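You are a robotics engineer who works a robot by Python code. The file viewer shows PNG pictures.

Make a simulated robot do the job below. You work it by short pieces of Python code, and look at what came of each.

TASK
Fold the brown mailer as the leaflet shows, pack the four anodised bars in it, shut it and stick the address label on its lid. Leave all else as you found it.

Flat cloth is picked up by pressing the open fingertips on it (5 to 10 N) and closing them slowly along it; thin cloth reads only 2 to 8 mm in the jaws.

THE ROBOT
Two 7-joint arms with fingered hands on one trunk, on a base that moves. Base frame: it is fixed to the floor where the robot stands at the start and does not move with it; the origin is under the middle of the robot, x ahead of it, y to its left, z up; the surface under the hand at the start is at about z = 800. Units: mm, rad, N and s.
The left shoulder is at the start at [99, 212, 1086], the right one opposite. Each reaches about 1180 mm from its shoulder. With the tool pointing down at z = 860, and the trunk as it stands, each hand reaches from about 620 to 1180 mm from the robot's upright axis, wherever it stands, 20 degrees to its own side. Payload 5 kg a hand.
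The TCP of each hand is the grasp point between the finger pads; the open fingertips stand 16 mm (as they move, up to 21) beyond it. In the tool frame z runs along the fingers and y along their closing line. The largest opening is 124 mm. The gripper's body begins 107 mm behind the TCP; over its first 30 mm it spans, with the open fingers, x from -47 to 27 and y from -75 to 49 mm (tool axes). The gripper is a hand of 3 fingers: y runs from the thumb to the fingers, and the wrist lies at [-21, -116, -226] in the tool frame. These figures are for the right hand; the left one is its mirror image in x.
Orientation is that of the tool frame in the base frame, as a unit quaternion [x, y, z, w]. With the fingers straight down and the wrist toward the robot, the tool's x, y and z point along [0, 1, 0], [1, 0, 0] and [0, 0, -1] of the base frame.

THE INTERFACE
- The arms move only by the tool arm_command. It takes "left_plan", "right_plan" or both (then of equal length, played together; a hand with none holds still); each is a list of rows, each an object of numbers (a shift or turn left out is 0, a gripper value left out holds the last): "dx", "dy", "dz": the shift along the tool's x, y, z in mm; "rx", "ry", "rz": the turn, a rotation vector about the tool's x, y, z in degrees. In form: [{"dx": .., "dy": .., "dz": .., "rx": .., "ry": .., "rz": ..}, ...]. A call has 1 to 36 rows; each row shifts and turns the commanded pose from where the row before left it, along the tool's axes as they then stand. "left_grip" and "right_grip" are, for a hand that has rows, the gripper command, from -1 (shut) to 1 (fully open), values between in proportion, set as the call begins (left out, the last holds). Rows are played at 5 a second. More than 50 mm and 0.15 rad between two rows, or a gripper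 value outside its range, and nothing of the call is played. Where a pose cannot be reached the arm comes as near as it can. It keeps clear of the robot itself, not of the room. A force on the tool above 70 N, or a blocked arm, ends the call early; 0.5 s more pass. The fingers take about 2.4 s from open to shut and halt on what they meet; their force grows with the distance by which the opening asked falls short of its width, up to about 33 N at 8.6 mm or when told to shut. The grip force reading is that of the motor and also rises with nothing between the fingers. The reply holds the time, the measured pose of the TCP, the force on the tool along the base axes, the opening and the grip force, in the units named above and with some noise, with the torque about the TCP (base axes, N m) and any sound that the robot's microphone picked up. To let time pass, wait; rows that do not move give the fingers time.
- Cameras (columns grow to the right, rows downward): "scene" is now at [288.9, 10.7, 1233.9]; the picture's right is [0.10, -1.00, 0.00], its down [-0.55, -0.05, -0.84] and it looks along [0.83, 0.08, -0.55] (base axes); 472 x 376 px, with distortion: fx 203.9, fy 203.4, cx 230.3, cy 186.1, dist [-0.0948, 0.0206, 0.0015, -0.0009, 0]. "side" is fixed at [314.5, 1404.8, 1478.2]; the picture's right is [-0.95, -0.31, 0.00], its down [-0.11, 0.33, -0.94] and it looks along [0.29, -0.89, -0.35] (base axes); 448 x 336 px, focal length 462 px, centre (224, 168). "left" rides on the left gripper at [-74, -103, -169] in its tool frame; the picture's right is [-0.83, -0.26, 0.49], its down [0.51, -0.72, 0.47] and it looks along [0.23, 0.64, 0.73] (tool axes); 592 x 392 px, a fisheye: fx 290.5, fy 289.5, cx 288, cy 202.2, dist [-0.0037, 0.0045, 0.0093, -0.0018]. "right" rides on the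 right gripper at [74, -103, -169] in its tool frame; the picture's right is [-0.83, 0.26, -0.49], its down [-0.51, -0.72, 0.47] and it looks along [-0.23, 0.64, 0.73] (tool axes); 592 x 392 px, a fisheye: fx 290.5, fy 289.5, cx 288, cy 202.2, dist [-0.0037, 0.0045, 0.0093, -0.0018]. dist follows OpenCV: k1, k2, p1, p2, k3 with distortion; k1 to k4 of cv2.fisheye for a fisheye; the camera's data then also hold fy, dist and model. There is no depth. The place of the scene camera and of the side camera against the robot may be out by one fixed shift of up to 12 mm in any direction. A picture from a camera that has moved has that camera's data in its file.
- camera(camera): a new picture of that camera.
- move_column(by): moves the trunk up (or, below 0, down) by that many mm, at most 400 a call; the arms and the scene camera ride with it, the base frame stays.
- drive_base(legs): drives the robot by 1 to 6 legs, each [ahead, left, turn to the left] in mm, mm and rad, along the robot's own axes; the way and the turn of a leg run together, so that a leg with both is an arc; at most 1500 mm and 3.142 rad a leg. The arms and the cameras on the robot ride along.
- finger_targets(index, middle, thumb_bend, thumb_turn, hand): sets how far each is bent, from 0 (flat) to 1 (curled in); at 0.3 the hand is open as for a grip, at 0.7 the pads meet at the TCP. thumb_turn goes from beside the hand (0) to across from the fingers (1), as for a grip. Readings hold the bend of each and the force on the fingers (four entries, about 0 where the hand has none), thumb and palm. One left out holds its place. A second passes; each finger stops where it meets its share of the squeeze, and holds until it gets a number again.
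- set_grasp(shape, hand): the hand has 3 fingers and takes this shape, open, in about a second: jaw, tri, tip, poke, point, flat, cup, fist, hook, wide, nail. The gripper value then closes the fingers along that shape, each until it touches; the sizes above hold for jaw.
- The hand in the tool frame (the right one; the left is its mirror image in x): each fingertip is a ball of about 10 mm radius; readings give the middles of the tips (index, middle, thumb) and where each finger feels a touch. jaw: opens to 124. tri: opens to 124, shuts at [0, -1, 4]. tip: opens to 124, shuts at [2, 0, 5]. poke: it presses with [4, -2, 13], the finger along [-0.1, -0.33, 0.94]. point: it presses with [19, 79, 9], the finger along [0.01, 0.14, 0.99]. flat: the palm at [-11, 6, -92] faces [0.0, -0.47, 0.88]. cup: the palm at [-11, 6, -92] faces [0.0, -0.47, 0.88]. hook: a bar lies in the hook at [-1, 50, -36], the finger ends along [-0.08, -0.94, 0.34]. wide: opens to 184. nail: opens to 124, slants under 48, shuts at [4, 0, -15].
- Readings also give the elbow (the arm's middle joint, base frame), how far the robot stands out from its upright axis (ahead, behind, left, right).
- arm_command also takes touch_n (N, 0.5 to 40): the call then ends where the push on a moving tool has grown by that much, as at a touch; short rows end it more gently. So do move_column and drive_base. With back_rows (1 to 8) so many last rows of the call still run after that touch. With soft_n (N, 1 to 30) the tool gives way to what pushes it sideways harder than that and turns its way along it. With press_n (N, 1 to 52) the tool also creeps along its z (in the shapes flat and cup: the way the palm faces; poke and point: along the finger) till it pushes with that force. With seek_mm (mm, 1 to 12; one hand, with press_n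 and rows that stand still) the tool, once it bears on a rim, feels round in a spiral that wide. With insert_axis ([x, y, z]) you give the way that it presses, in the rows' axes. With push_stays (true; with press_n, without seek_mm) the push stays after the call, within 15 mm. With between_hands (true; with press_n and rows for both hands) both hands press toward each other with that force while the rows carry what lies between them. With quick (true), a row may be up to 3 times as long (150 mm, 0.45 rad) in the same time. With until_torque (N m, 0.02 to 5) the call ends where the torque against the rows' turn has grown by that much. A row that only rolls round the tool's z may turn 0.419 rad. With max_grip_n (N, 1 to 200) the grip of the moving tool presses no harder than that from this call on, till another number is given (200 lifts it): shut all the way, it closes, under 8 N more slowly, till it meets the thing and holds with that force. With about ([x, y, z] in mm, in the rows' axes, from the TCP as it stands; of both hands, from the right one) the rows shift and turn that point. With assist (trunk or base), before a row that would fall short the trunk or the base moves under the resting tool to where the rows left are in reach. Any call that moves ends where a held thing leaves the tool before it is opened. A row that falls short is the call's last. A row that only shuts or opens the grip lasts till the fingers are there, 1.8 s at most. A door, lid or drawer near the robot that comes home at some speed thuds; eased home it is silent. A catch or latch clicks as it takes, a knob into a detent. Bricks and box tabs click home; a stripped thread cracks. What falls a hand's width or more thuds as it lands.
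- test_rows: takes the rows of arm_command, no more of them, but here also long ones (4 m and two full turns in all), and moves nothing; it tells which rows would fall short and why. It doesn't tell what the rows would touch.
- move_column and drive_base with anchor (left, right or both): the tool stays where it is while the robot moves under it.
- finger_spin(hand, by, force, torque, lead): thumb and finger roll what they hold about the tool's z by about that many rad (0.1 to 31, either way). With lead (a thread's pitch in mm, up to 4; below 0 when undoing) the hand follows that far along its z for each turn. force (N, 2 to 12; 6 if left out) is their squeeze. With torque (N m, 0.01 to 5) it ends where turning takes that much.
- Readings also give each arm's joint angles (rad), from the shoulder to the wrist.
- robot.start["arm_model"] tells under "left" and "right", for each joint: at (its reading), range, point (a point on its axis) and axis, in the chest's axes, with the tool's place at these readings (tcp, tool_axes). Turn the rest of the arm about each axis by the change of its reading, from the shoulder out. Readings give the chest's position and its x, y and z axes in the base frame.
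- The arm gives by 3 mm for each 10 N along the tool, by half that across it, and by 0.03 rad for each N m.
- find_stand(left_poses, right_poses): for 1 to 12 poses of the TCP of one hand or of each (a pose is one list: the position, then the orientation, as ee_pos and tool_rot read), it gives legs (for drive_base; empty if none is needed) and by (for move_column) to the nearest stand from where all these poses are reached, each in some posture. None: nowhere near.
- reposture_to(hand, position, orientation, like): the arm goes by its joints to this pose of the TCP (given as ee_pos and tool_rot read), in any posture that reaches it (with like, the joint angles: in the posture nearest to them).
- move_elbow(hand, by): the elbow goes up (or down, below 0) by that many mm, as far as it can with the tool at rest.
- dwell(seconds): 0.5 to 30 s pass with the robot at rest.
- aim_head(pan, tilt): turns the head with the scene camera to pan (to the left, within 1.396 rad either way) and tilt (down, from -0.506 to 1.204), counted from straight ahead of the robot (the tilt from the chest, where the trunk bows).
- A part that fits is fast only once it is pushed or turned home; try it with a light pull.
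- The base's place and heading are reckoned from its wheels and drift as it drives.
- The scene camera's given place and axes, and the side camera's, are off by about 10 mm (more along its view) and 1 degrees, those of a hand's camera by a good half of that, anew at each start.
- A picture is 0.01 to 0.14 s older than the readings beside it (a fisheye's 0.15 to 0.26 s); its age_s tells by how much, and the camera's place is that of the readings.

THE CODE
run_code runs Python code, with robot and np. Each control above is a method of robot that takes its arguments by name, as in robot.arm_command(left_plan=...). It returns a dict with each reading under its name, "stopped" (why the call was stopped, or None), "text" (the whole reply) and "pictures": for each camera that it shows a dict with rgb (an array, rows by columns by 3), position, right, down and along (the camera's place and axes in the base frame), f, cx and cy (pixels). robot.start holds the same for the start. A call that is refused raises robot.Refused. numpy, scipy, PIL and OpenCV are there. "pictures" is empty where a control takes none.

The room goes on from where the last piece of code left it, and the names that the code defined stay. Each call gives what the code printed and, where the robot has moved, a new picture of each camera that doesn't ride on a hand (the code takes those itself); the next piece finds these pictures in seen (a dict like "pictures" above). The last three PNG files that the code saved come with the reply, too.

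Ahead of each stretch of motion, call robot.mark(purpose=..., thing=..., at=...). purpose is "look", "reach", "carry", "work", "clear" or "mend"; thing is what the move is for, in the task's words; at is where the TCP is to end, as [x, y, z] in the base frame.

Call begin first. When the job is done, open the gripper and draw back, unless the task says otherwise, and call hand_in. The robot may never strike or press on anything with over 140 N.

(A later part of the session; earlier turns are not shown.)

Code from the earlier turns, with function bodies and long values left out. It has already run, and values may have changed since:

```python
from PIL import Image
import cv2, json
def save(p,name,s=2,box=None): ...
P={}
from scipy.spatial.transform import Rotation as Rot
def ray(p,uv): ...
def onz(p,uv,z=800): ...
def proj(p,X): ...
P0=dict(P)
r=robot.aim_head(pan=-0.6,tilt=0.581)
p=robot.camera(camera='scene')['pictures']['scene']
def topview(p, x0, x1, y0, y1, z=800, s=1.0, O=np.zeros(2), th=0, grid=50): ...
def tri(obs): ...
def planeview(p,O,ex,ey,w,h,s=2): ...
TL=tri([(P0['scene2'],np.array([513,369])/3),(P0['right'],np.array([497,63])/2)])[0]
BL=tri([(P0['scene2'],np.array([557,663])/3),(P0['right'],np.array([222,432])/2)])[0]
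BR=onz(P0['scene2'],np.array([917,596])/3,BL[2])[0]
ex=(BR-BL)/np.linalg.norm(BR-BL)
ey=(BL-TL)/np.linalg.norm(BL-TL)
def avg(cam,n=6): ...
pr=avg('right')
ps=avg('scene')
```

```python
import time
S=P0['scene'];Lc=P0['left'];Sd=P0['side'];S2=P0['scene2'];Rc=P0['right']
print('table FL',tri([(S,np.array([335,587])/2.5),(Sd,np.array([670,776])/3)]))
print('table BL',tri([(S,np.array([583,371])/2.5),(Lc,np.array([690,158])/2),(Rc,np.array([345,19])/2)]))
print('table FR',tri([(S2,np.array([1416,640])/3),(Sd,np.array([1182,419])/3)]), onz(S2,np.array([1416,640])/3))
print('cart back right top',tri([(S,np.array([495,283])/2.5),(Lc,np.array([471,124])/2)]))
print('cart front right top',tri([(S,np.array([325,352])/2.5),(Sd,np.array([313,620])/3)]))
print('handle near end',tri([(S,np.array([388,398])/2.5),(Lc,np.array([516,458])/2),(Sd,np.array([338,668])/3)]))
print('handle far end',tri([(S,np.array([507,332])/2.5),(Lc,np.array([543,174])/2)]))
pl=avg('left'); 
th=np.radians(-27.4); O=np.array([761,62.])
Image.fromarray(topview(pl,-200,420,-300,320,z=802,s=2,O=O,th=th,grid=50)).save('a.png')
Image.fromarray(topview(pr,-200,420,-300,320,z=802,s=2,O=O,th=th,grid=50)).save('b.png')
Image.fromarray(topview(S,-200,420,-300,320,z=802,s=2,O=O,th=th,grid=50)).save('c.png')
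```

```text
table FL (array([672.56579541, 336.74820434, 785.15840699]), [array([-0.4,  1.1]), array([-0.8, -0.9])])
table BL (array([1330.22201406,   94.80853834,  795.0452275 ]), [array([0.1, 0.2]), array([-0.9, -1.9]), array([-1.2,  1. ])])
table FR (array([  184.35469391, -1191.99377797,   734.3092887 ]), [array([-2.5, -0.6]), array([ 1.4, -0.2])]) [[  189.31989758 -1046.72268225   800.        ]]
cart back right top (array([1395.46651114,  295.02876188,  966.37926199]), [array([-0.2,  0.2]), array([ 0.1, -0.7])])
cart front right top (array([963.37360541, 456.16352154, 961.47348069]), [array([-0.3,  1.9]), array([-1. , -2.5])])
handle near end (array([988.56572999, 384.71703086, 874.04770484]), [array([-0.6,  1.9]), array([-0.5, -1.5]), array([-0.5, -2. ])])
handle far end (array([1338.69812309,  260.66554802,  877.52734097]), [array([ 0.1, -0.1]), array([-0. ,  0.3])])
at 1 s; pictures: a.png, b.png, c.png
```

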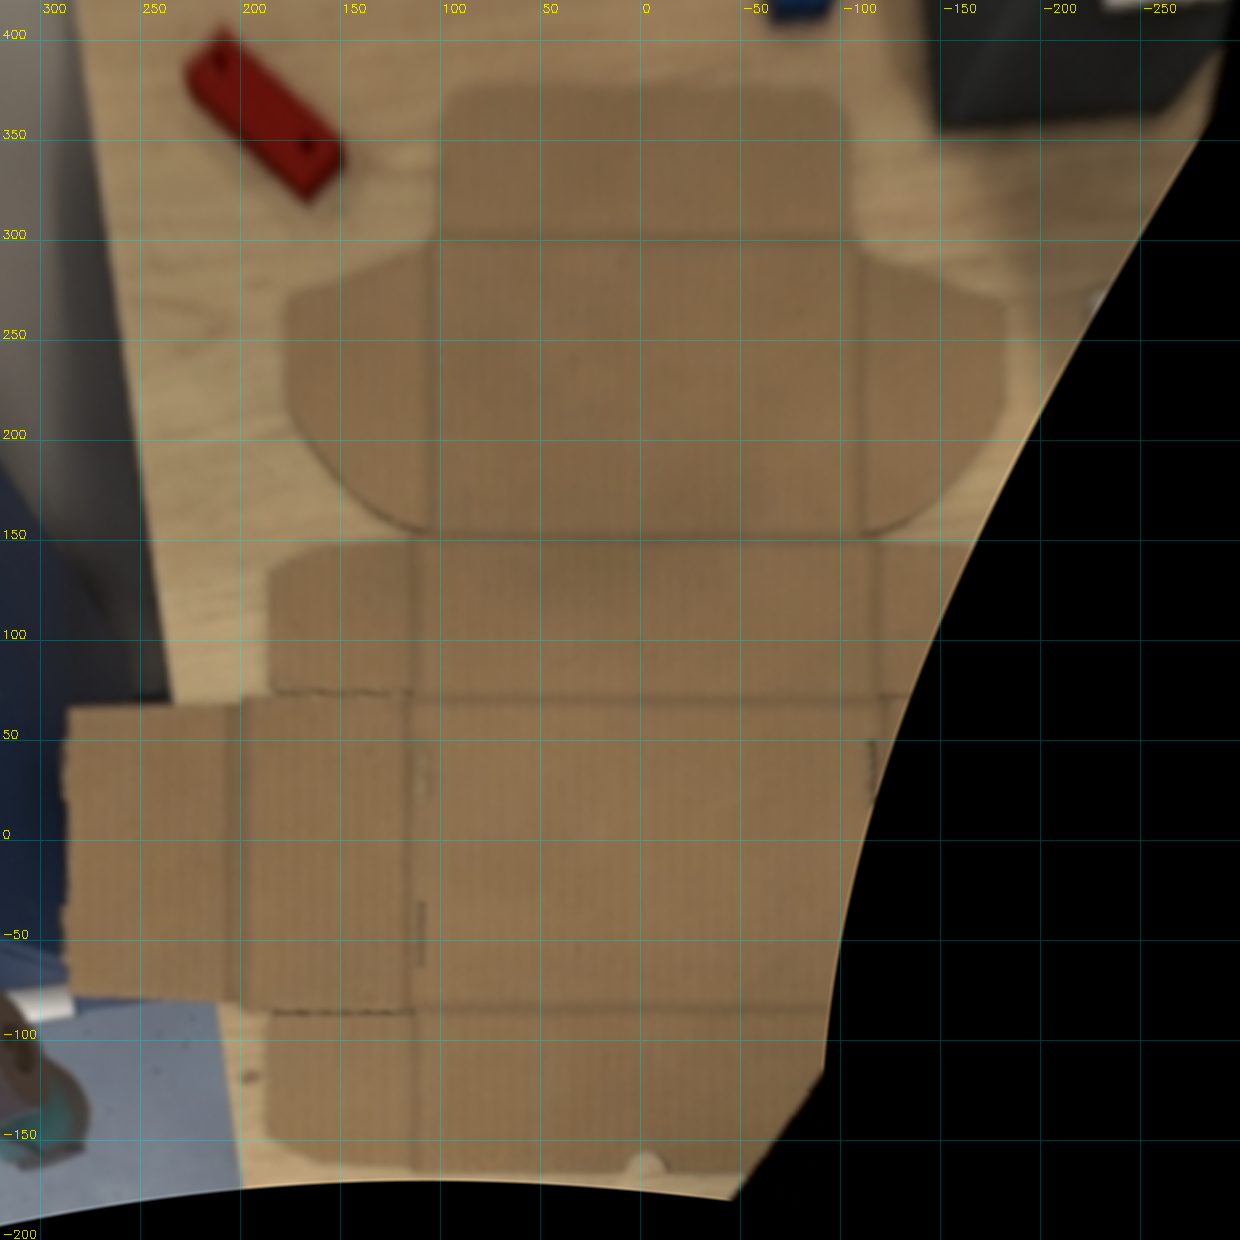

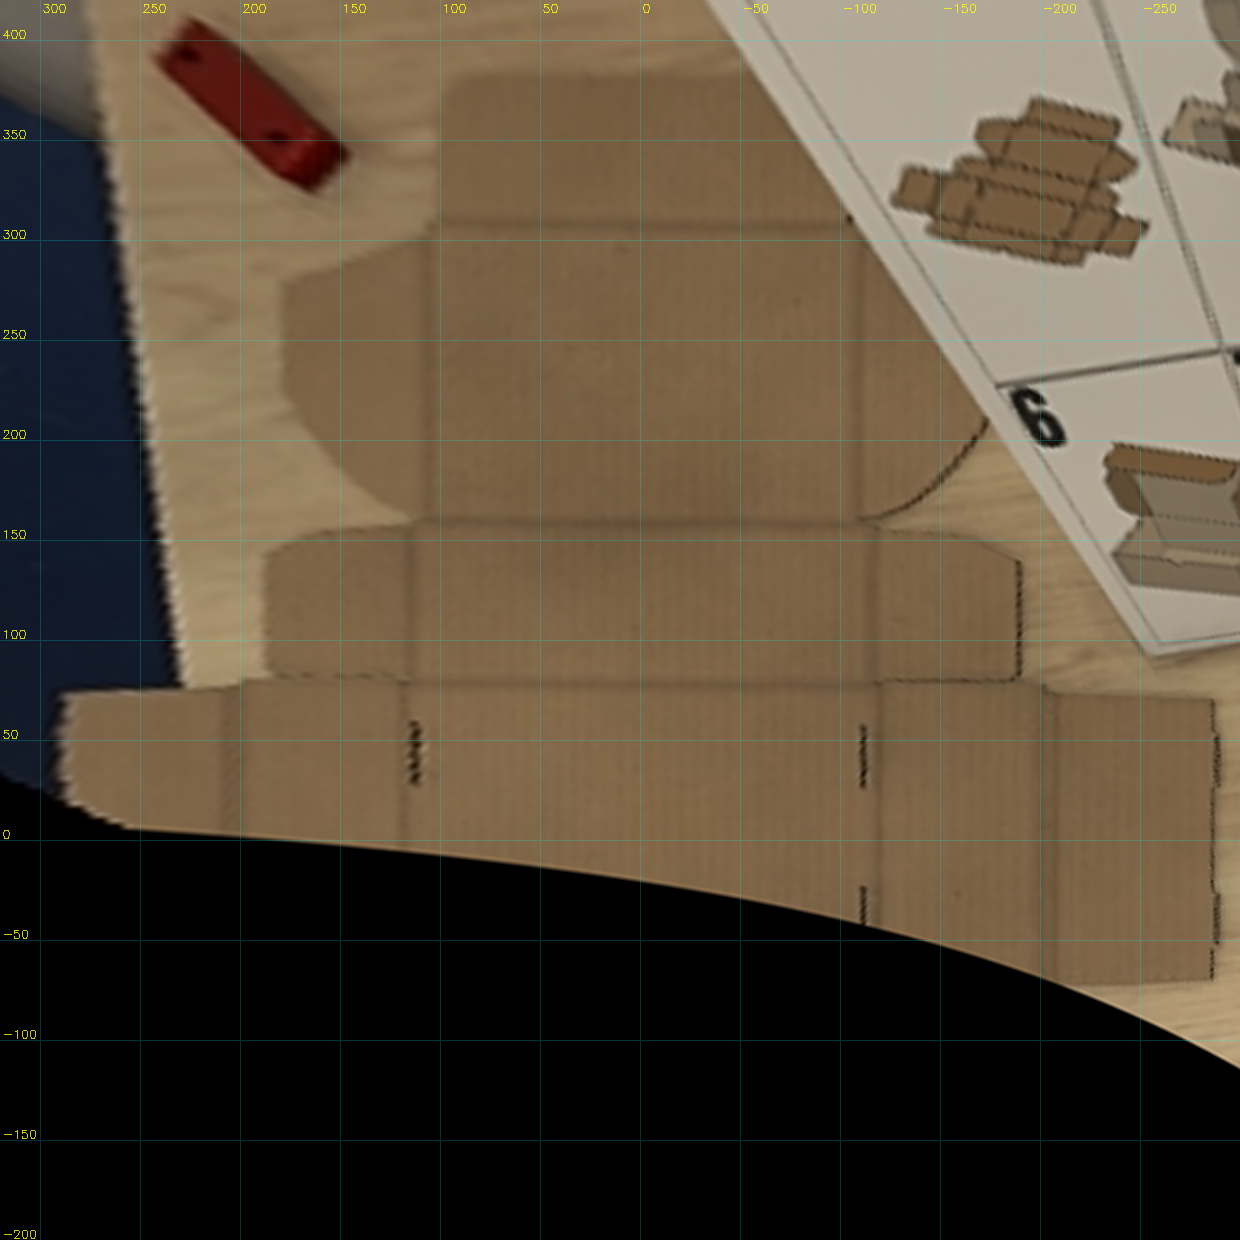

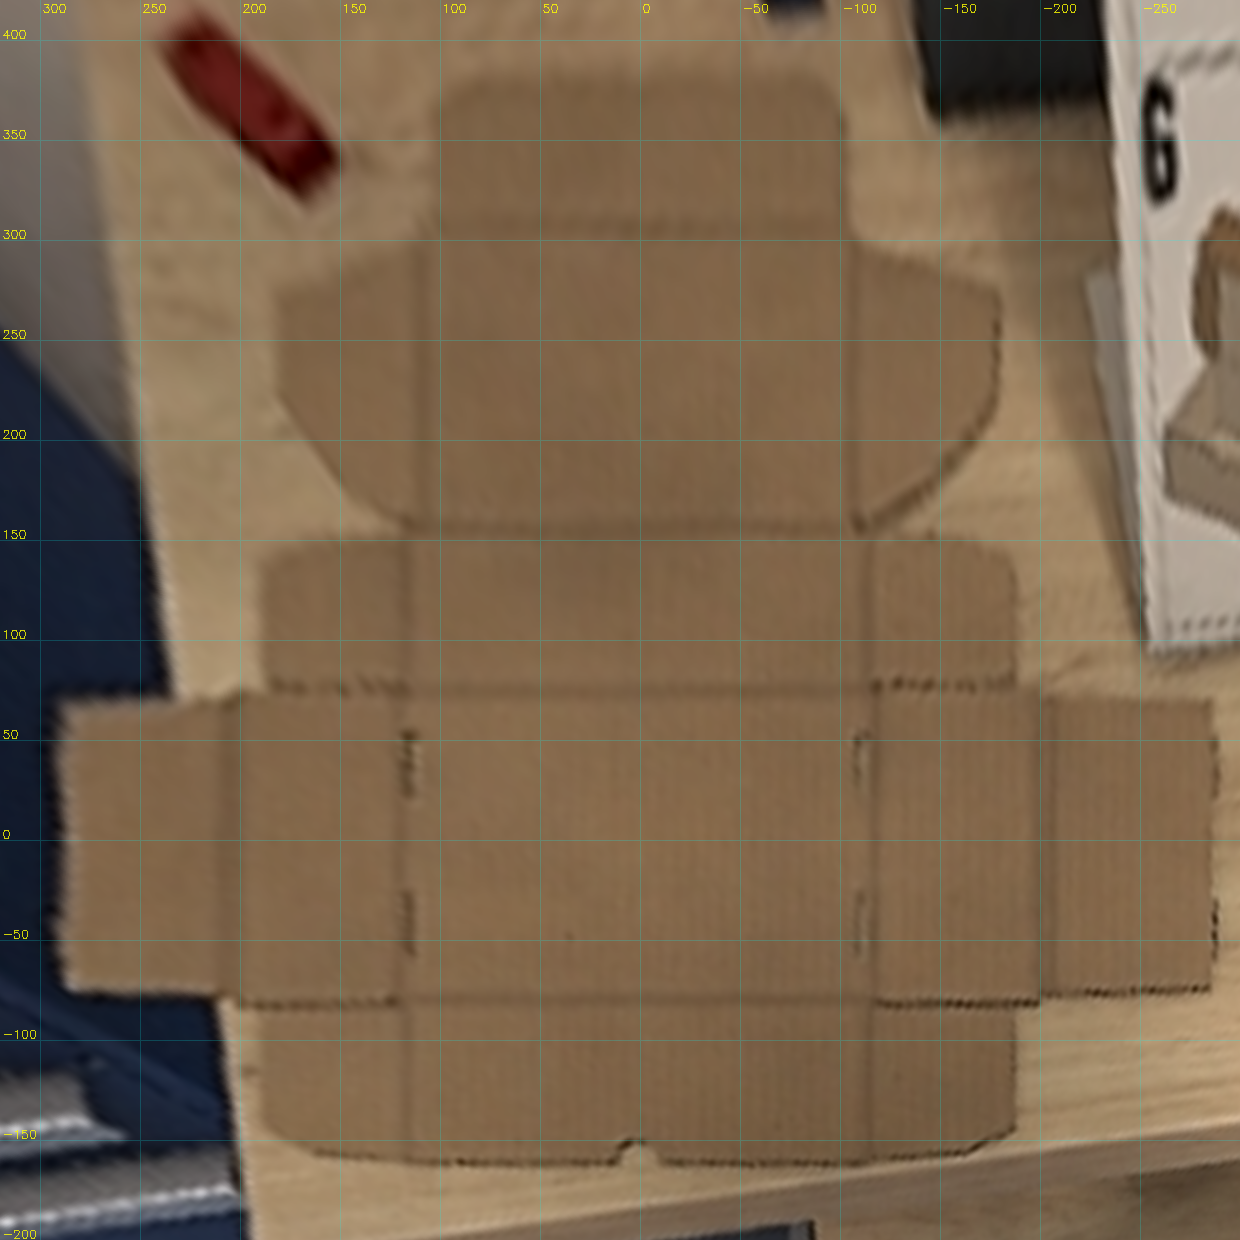

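```python
AM=robot.start['arm_model']
def Rv(ax,a): 
    ax=np.array(ax,float); ax/=np.linalg.norm(ax); return Rot.from_rotvec(ax*a).as_matrix()
def fk(h,q):
    m=AM[h]; R=np.eye(3); t=np.zeros(3); pts=[]; axs=[]
    for i in range(7):
        p=np.array(m['point'][i]); a=np.array(m['axis'][i])
        pts.append(R@p+t); axs.append(R@a/np.linalg.norm(a))
        Ri=Rv(a,q[i]-m['at'][i]); ti=p-Ri@p
        t=R@ti+t; R=R@Ri
    return R@np.array(m['tcp'])+t, R@np.array(m['tool_axes']).T, np.array(pts), np.array(axs)
st=robot.start
def toolframe(r,h): return np.array(r[h+'_ee_pos'],float), Rot.from_quat(r[h+'_tool_rot']).as_matrix()
for h in ['left','right']:
    p,R,pts,axs=fk(h,st[h+' joint angles'] if h+' joint angles' in st else st[h+'_joint angles'])
    print(h,np.round((pts-p)@R,0)); 
    p,R,pts,axs=fk(h,np.zeros(7)); print('zero',np.round(pts),np.round(axs,2),np.round(p),np.round(R,2))
# tool-plane views of the hands
pL,RL=toolframe(st,'left'); pR,RR=toolframe(st,'right')
def toolview(p,pos,R,x=0,s=2.5):
    O=pos+R@np.array([x,130,-320]); im=planeview(p,O,-R[:,1],R[:,2],380,360,s)
    im=np.ascontiguousarray(im)
    for y in range(-250,131,50):
        c=int((130-y)*s); cv2.line(im,(c,0),(c,im.shape[0]),(0,255,255),1); cv2.putText(im,str(y),(c+2,12),0,0.45,(255,0,0),1)
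    for z in range(-300,41,50):
        c=int((z+320)*s); cv2.line(im,(0,c),(im.shape[1],c),(0,255,255),1); cv2.putText(im,str(z),(2,c-2),0,0.45,(255,0,0),1)
    return im
sd=avg('side')
Image.fromarray(toolview(sd,pL,RL,10)).save('a.png')
Image.fromarray(toolview(ps,pR,RR,0)).save('b.png')
Image.fromarray(toolview(sd,pR,RR,0)).save('c.png')
```

```text
left [[-161. -711.  -46.]
 [ -77. -711.  -46.]
 [  11. -610.    6.]
 [ 204. -352.  102.]
 [ 158. -256.    2.]
 [  21. -116. -226.]
 [  21.  -83. -182.]]
zero [[  20.  128.    0.]
 [  20.  212.    0.]
 [  20.  212. -144.]
 [  56.  212. -478.]
 [  20.  212. -620.]
 [  20.  212. -920.]
 [  20.  212. -975.]] [[ 0. -1.  0.]
 [ 1.  0. -0.]
 [-0. -0.  1.]
 [-0. -1. -0.]
 [ 0. -0.  1.]
 [ 0. -1. -0.]
 [-0. -0.  1.]] [  -23.   191. -1170.] [[-0.   0.8 -0.6]
 [ 1.   0.  -0. ]
 [ 0.  -0.6 -0.8]]
right [[ 267. -580.  -63.]
 [ 183. -580.  -63.]
 [  52. -565. -120.]
 [-248. -495. -257.]
 [-193. -360. -256.]
 [ -21. -116. -225.]
 [ -21.  -83. -182.]]
zero [[  20. -128.    0.]
 [  20. -212.    0.]
 [  20. -212. -144.]
 [  56. -212. -478.]
 [  20. -212. -620.]
 [  20. -211. -920.]
 [  20. -212. -975.]] [[ 0. -1.  0.]
 [-1.  0.  0.]
 [-0.  0. -1.]
 [-0. -1. -0.]
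 [ 0.  0. -1.]
 [ 0. -1. -0.]
 [-0.  0. -1.]] [  -23.  -190. -1170.] [[-0.   0.8 -0.6]
 [ 1.   0.   0. ]
 [ 0.  -0.6 -0.8]]
at 1 s; pictures: a.png, b.png, c.png
```

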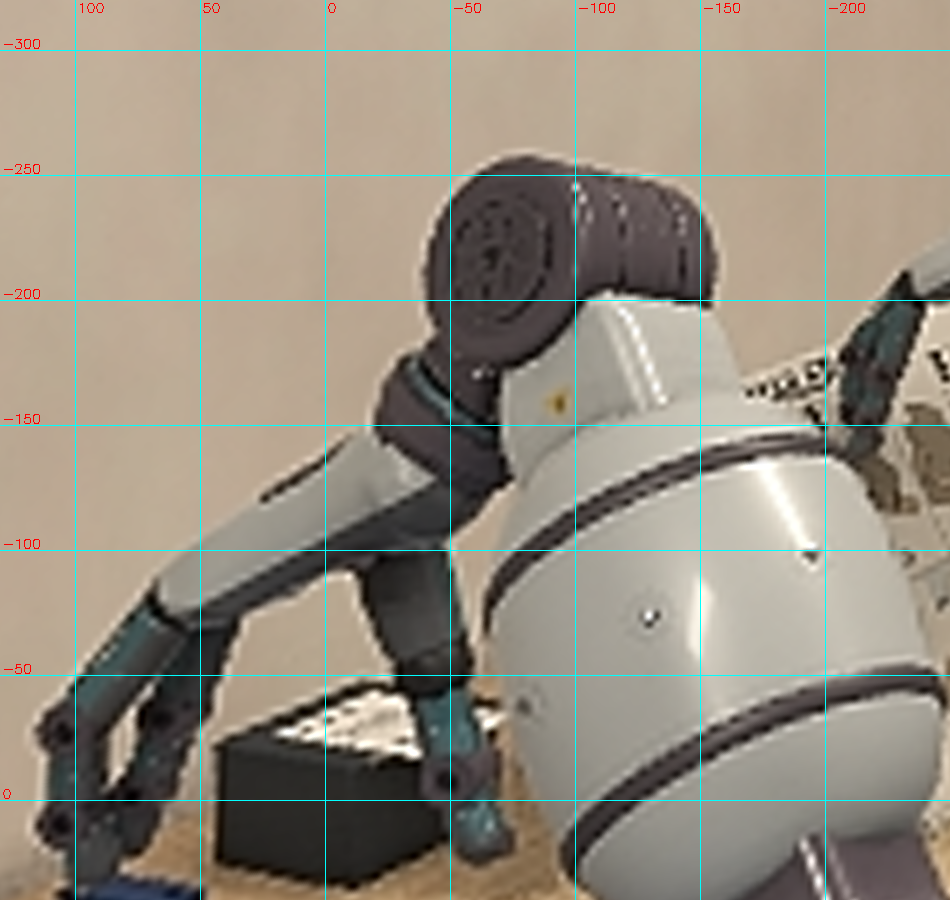

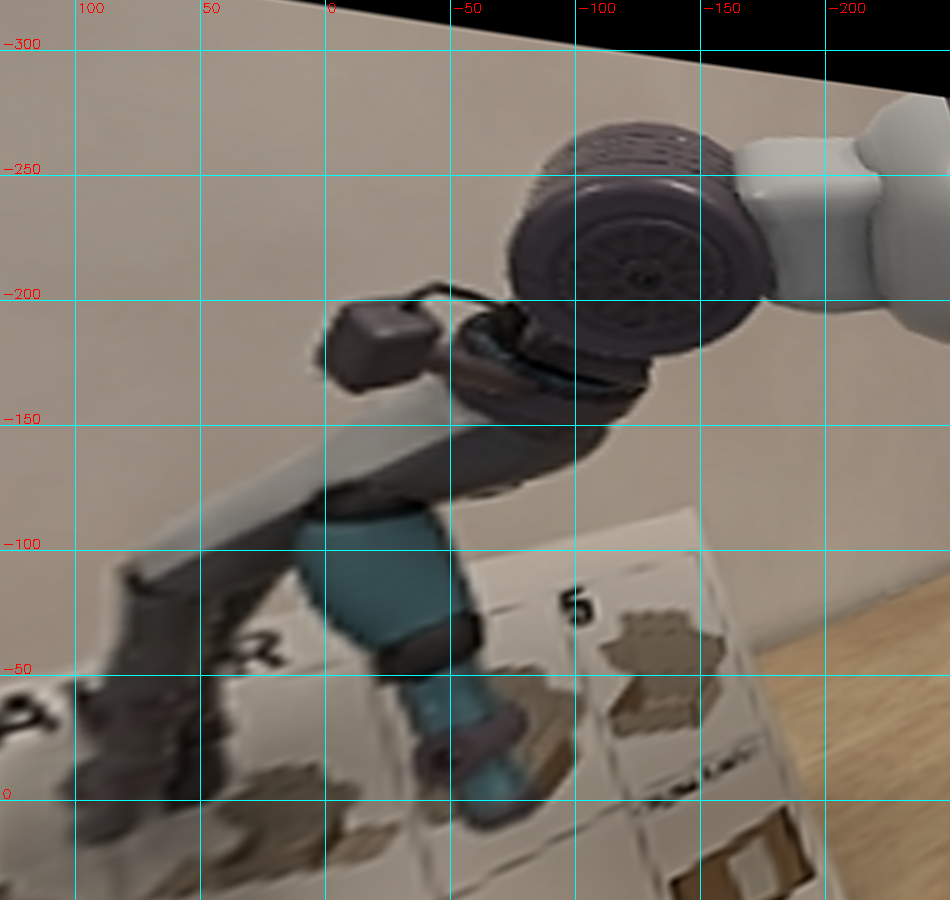

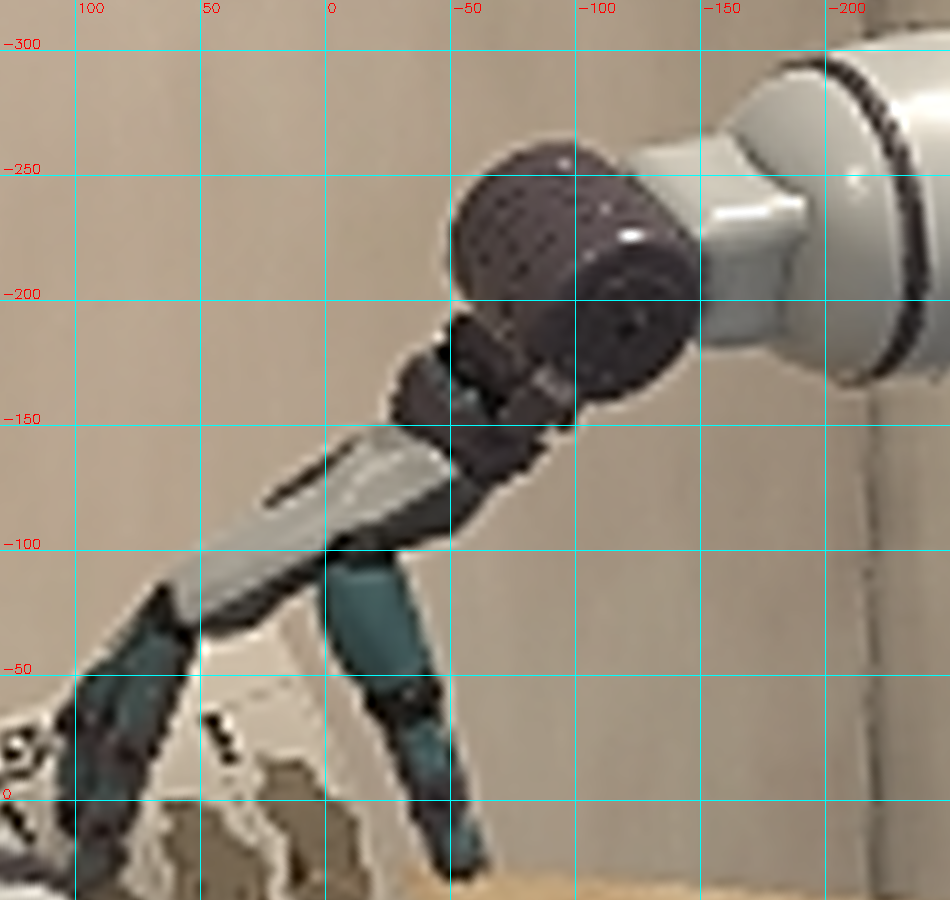

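```python
def nrm(v): v=np.array(v,float); return v/np.linalg.norm(v)
def Rzy(z,y):
    z=nrm(z); y=np.array(y,float); y=nrm(y-z*(y@z)); return np.c_[np.cross(y,z),y,z]
def Rz(a): return Rv([0,0,1],a)
def ik(h,p,R,q0,it=60):
    lim=np.array(AM[h]['range']); q=np.array(q0,float)
    for _ in range(it):
        pc,Rc_,pts,axs=fk(h,q)
        e=np.r_[p-pc,200*Rot.from_matrix(R@Rc_.T).as_rotvec()]
        if np.linalg.norm(e)<0.3: break
        J=np.vstack([np.cross(axs,pc-pts).T,200*axs.T])
        for k in range(3):
            dq=J.T@np.linalg.solve(J@J.T+100*np.eye(6),e)
            bad=((q<=lim[:,0]+1e-6)&(dq<0))|((q>=lim[:,1]-1e-6)&(dq>0))
            if not bad.any(): break
            J[:,bad]=0
        dq*=min(1,0.3/np.abs(dq).max())
        q=np.clip(q+dq,lim[:,0],lim[:,1])
    return q,np.linalg.norm(e)
def sweep(h,p,R,n=14,seed=0):
    rs=np.random.RandomState(seed); lim=np.array(AM[h]['range']); out=[]
    for i in range(n):
        q0=np.array([rs.uniform(0,1.8),rs.uniform(0.2,1.8),rs.uniform(-1,1),rs.uniform(1,2.2),rs.uniform(-1.5,1.5),rs.uniform(-1.5,0.5),rs.uniform(-1.5,1.5)])
        q,e=ik(h,p,R,q0)
        if e<1: out.append((np.min(np.minimum(q-lim[:,0],lim[:,1]-q)),q))
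    out.sort(key=lambda x:-x[0]); return out
def dirv(az,el): az,el=np.radians([az,el]); return np.array([np.cos(az)*np.cos(el),np.sin(az)*np.cos(el),np.sin(el)])
# key poses in box frame (u,v,z over the top): (hand, tool point, place, R)
FT=np.array([0,71,4.])
keys={
 'R hold front':('right',np.zeros(3),[0,0,10],Rzy(dirv(15,-55),[1,0,0])),
 'R hold side':('right',np.zeros(3),[10,-30,10],Rzy(dirv(80,-70),dirv(80,0))),
 'L back0':('left',FT,[140,115,-14],Rzy(dirv(-80,-25),[0.6,0,-0.8])),
 'L back125':('left',FT,[50,100,58],Rzy(dirv(-85,-25),[1,0,0])),
 'L front0':('left',FT,[-145,80,-20],Rzy(dirv(0,-15),[0,-1,0.3])),
 'R side0':('right',FT,[-70,-180,-15],Rzy(dirv(10,-20),[0,1,0.5])),
 'R side over':('right',FT,[0,-100,30],Rzy([0,0,-1],dirv(80,0))),
 'R tuck':('right',FT,[90,0,290],Rzy(dirv(10,-45),[1,0,0])),
}
def chestpose(z,pitch,x): 
    return np.array([x,0,z]),Rv([0,1,0],np.radians(pitch))
for D in (680,780):
  for (cz,pt,cx) in ((1098,36,87),(1300,12,30)):
    cp,cR=chestpose(cz,pt,cx); print('D',D,'chest',cz)
    for k,(h,tp,X,R) in keys.items():
        p=np.array(X,float)+[D,0,800]-R@tp
        o=sweep(h,cR.T@(p-cp),cR.T@R,8)
        if o:
            q=o[0][1]; el=cp+cR@fk(h,q)[2][3]
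            print('  ',k,len(o),round(o[0][0],2),np.round(q,2),np.round(el))
        else: print('  ',k,'none')
```

```text
D 680 chest 1098
   R hold front 8 0.17 [ 0.97  0.35 -0.73  2.35 -0.33 -1.42  0.92] [ 283. -353.  664.]
   R hold side 8 0.59 [ 1.39  0.72 -0.73  1.93  1.58 -1.09 -0.57] [ 381. -509.  832.]
   L back0 6 0.52 [ 1.35  0.77 -0.66  1.99 -2.1   1.26 -1.03] [361. 529. 835.]
   L back125 8 0.26 [ 1.34  1.21 -1.    2.26 -2.43  0.35 -1.35] [248. 648. 949.]
   L front0 none
   R side0 7 0.24 [ 0.28  1.28 -0.27  2.27  1.1   0.27 -1.13] [  85. -667.  937.]
   R side over 7 0.38 [-0.44  2.19  0.87  1.96  2.22 -0.69 -0.81] [ 377. -586. 1210.]
   R tuck 8 0.15 [ 1.68  0.47 -0.96  2.36 -0.03 -1.75  1.2 ] [ 496. -403.  888.]
D 680 chest 1300
   R hold front 8 0.56 [ 0.3   0.26 -0.62  1.95 -0.54 -0.89  1.02] [ 123. -316.  833.]
   R hold side 7 0.9 [ 0.73  0.5  -0.61  1.57  1.48 -1.1  -0.99] [ 289. -423.  937.]
   L back0 8 0.86 [ 1.01  0.78 -1.11  1.65  1.03 -0.76  2.04] [ 320.  525. 1054.]
   L back125 8 0.65 [ 0.68  0.96 -0.99  1.86  0.98 -0.12  1.21] [ 203.  587. 1039.]
   L front0 7 0.5 [-0.24  0.42 -0.19  2.02 -1.13  0.28  0.2 ] [-110.  400.  884.]
   R side0 6 0.74 [ 0.15  0.95 -0.62  1.77  0.35  0.43 -0.62] [  60. -588.  998.]
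   R side over 7 0.67 [ 1.23  0.9  -1.32  1.68 -1.47  0.93  2.33] [ 331. -565. 1135.]
   R tuck 8 0.35 [ 0.45  0.05 -0.49  2.16 -0.47 -1.07  0.65] [ 193. -218.  838.]
D 780 chest 1098
   R hold front 8 0.39 [ 0.92  0.03 -0.43  2.13 -0.29 -1.21  0.55] [ 271. -213.  637.]
   R hold side 8 0.87 [ 1.52  0.61 -0.77  1.63  1.65 -1.14 -0.73] [ 436. -465.  851.]
   L back0 8 0.81 [ 2.13  0.86 -1.66  1.7  -1.73  0.72 -0.97] [ 443.  549. 1060.]
   L back125 8 0.5 [ 1.54  1.08 -1.13  2.01 -2.11  0.33 -1.64] [315. 618. 943.]
   L front0 8 0.14 [ 1.96  1.18 -2.13  2.37 -1.05 -0.83  0.95] [ 303.  643. 1017.]
   R side0 7 0.43 [ 0.63  1.11 -0.42  2.09  0.18  0.12 -0.19] [ 137. -633.  860.]
   R side over 7 0.54 [ 1.6   0.74 -0.75  1.67  1.56 -1.47 -0.67] [ 424. -516.  900.]
   R tuck 8 0.38 [ 1.52  0.31 -0.72  2.13 -0.11 -1.52  0.94] [ 481. -337.  818.]
D 780 chest 1300
   R hold front 8 0.65 [ 1.41  0.52 -1.91  1.73 -0.24 -1.2   2.12] [ 447. -422. 1129.]
   R hold side 7 0.82 [ 0.94  0.42 -0.72  1.23  1.61 -1.1  -1.15] [ 369. -386.  983.]
   L back0 8 1.02 [ 1.08  0.61 -1.06  1.33  1.18 -0.79  1.79] [ 375.  462. 1047.]
   L back125 8 0.9 [ 1.19  0.9  -1.53  1.61  1.1   0.08  1.33] [ 320.  564. 1115.]
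   L front0 7 0.64 [ 0.04  0.56 -0.39  1.87 -0.77  0.14  0.01] [ 12. 455. 884.]
   R side0 6 0.93 [ 0.51  0.93 -0.92  1.58  0.5   0.47 -0.63] [ 161. -579. 1008.]
   R side over 6 0.86 [ 1.39  0.75 -1.45  1.36 -1.28  0.95  2.14] [ 398. -511. 1157.]
   R tuck 8 0.59 [ 0.72  0.23 -0.63  1.93 -0.39 -1.07  0.93] [ 305. -298.  899.]
at 1 s; pictures: none, as the robot has not moved
```

```python
last=None
def keep(r):
    global last
    last=r; return r
def show(r,keys=('ee_pos','contact_force','finger_gap','elbow','joint angles')):
    print('t',r['time_s'],'stopped:',r['stopped'])
    for h in ('left','right'):
        print(' ',h,*[f"{k}={r.get(h+'_'+k)}" for k in keys])
    for l in r['text'].split('\n'):
        if not l.startswith(('left_','right_','time_s','trunk travel','robot x','stands out','chest','head pan')): print('  >',l)
robot.mark(purpose='look',thing='the fourth anodised bar and the way to the mailer',at=[678.6,-394,1223.6])
r=keep(robot.move_column(by=200)); show(r); print(r['chest position'],r['chest axes'],r['trunk travel left (down, up)'])
P1={c:avg(c,3) for c in ('scene','left','right','side')}
save(P1['right'],'a.png',2); save(P1['left'],'b.png',2); save(P1['scene'],'c.png',3)
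r=keep(robot.aim_head(pan=1.1,tilt=0.9))
```

```text
t 4.6 stopped: None
  left ee_pos=[810.9, 289.2, 1238.4] contact_force=[0.1, 0.1, 0.3] finger_gap=123.6 elbow=[443.3, 459.1, 1130.8] joint angles=[1.517, 0.571, -0.387, 1.682, 0.71, -1.894, 0.408]
  right ee_pos=[680.0, -393.3, 1221.7] contact_force=[-0.4, 0.1, -0.6] finger_gap=123.4 elbow=[174.6, -618.3, 1514.3] joint angles=[0.073, 2.103, 0.386, 1.976, 1.614, -0.864, 0.742]
[42.2, 0.4, 1290.4] [[0.9195, 0.0001, -0.393], [0.0, 1.0, 0.0001], [0.393, -0.0001, 0.9195]] [-475.0, 88.0]
at 7 s; pictures: scene, side, a.png, b.png, c.png
```

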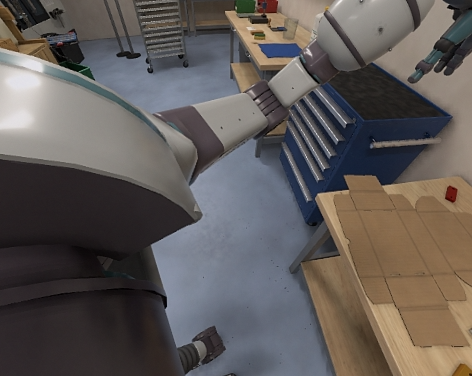

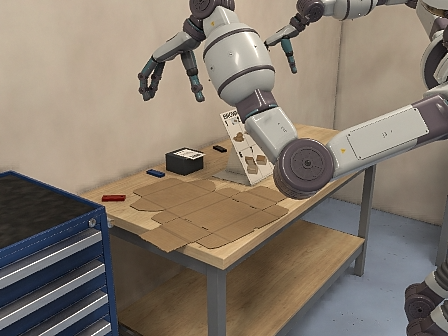

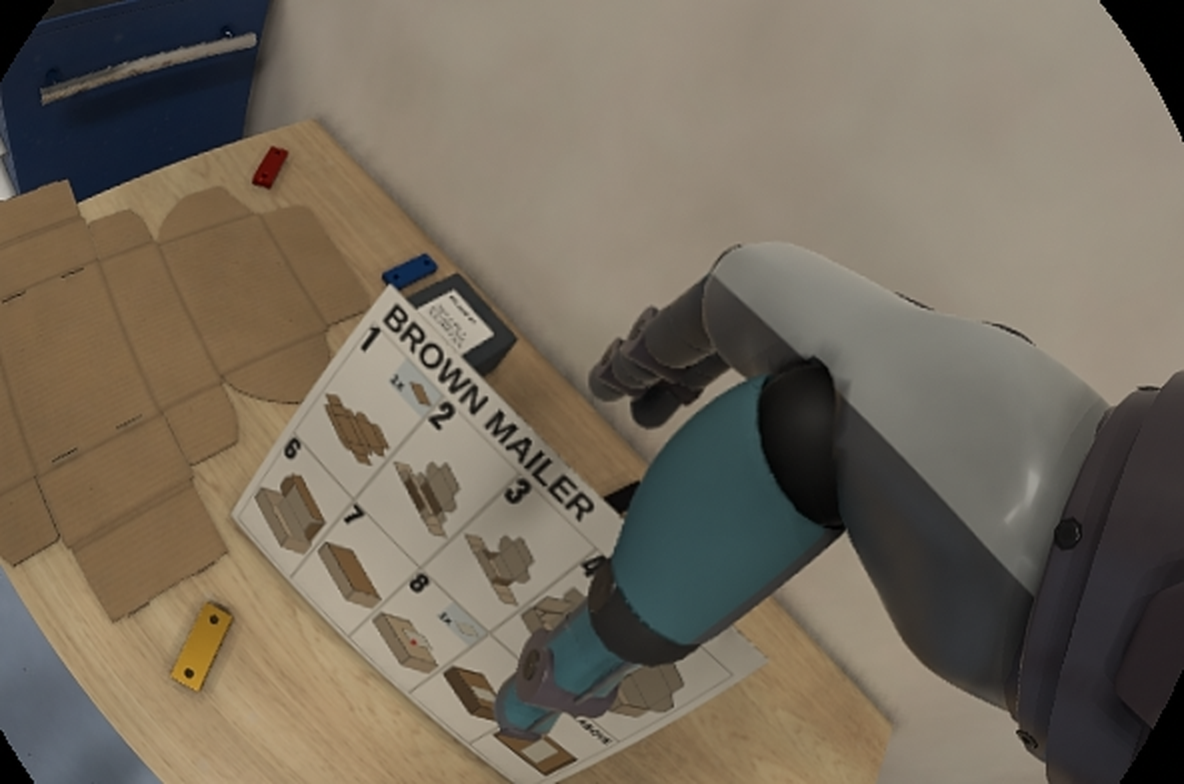

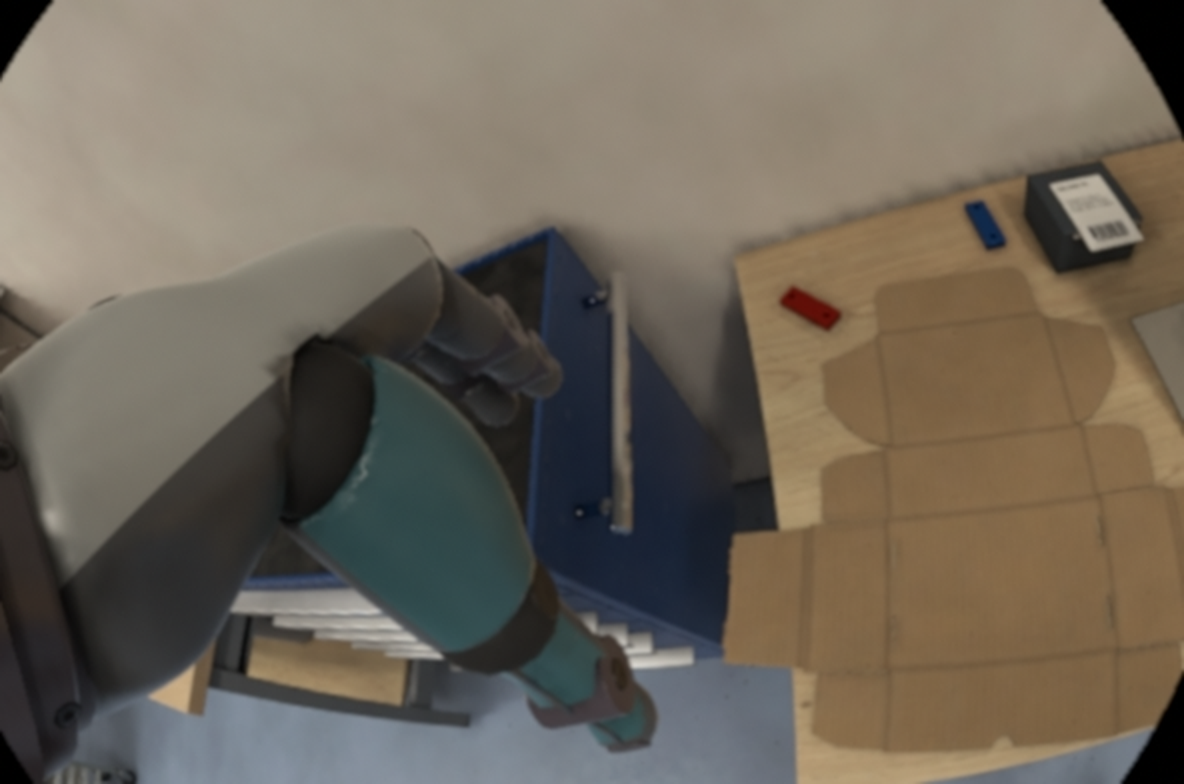

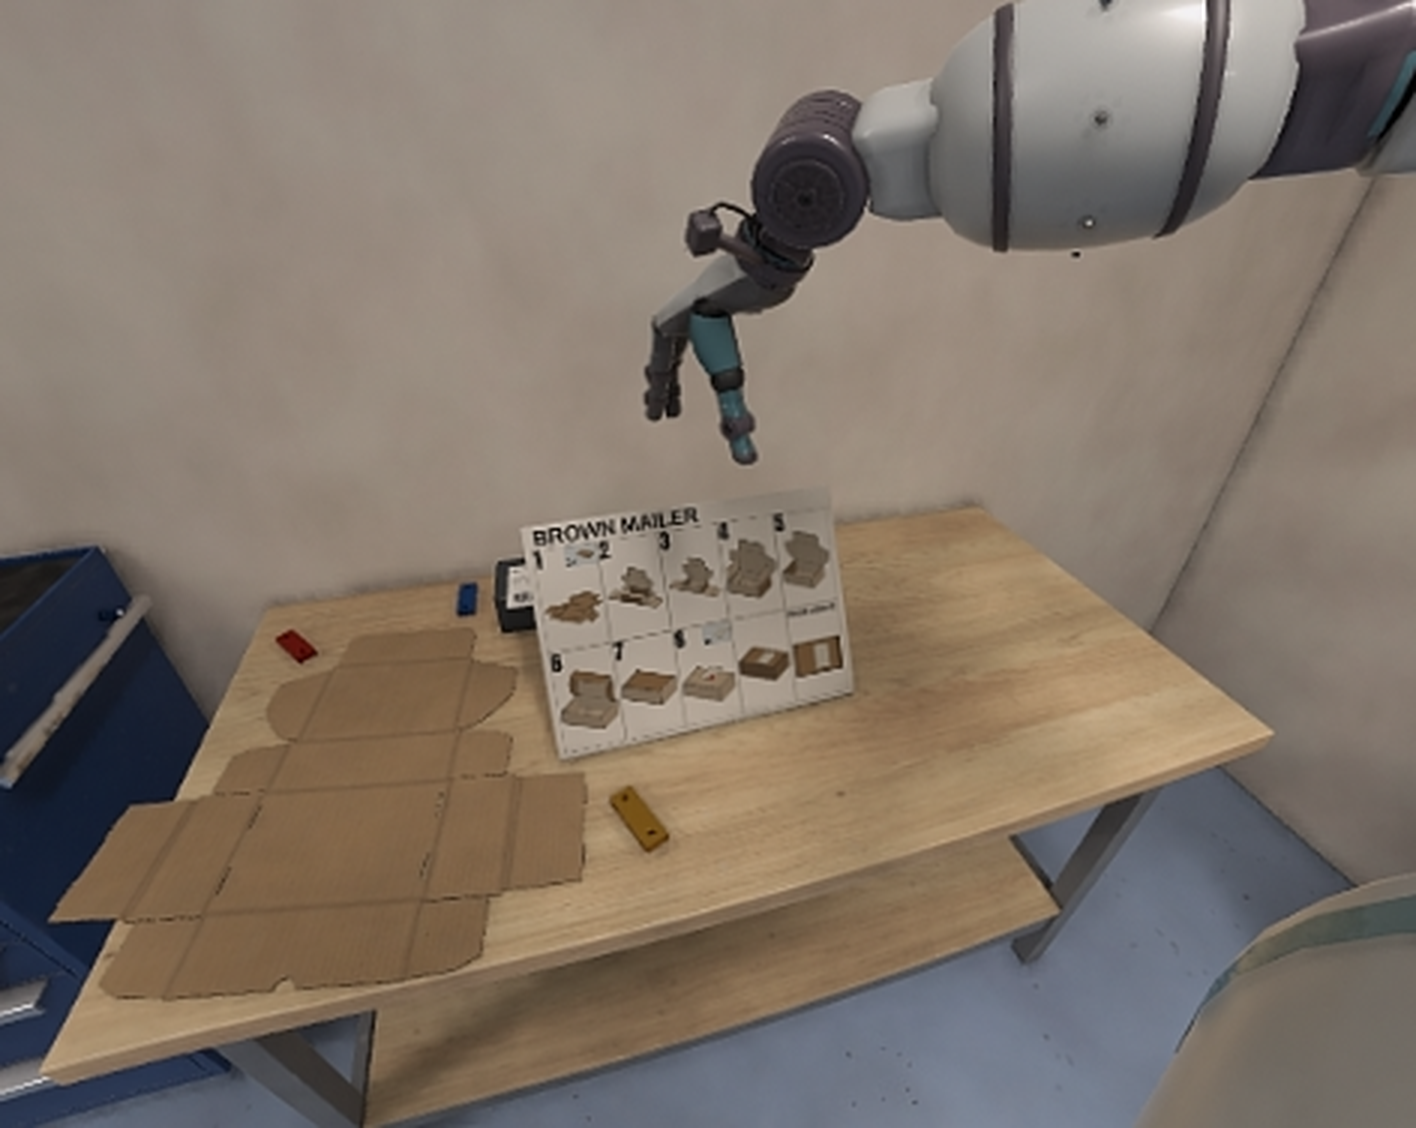

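```python
print('black',onz(P1['side'],[220,148],805),onz(P1['right'],np.array([622,497])/2,810))
def leg_to(r,x,y,hd):
    x0,y0,h0=r['robot x, y, heading']; th=hd-h0
    d=Rz(-h0-th/2)[:2,:2]@np.array([x-x0,y-y0]); s=np.sinc(th/2/np.pi)
    return [float(d[0]/s),float(d[1]/s),float(th)]
robot.mark(purpose='reach',thing='brown mailer',at=[761,62,1000])
r=keep(robot.aim_head(pan=0.0,tilt=0.62))
lg=leg_to(r,15,540,np.radians(-25.5)); print(lg)
r=keep(robot.drive_base(legs=[lg])); show(r); print(r['robot x, y, heading'],r['chest position'],r['chest axes'])
P2={c:avg(c,3) for c in ('scene','left','right','side')}
save(P2['right'],'a.png',2); save(P2['left'],'b.png',2); save(P2['scene'],'c.png',3)
```

```text
black [[ 979.21227215 -543.44346388  805.        ]] [[ 988.3853185 -606.4283041  810.       ]]
[-102.27307628747745, 533.7617552973279, -0.44505895925855404]
t 14.1 stopped: None
  left ee_pos=[875.9, 457.5, 1238.4] contact_force=[-0.1, 0.5, 0.7] finger_gap=123.6 elbow=[616.2, 764.8, 1131.5] joint angles=[1.518, 0.571, -0.389, 1.682, 0.71, -1.894, 0.41]
  right ee_pos=[464.2, -102.5, 1222.4] contact_force=[-0.1, -0.1, -0.2] finger_gap=123.4 elbow=[-88.1, -90.4, 1514.2] joint angles=[0.075, 2.101, 0.386, 1.976, 1.613, -0.864, 0.744]
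[16.0, 539.3, -0.438] [57.2, 524.7, 1290.3] [[0.8321, -0.392, -0.3923], [0.426, 0.9047, -0.0004], [0.3551, -0.1668, 0.9198]]
at 14 s; pictures: scene, side, a.png, b.png, c.png
```

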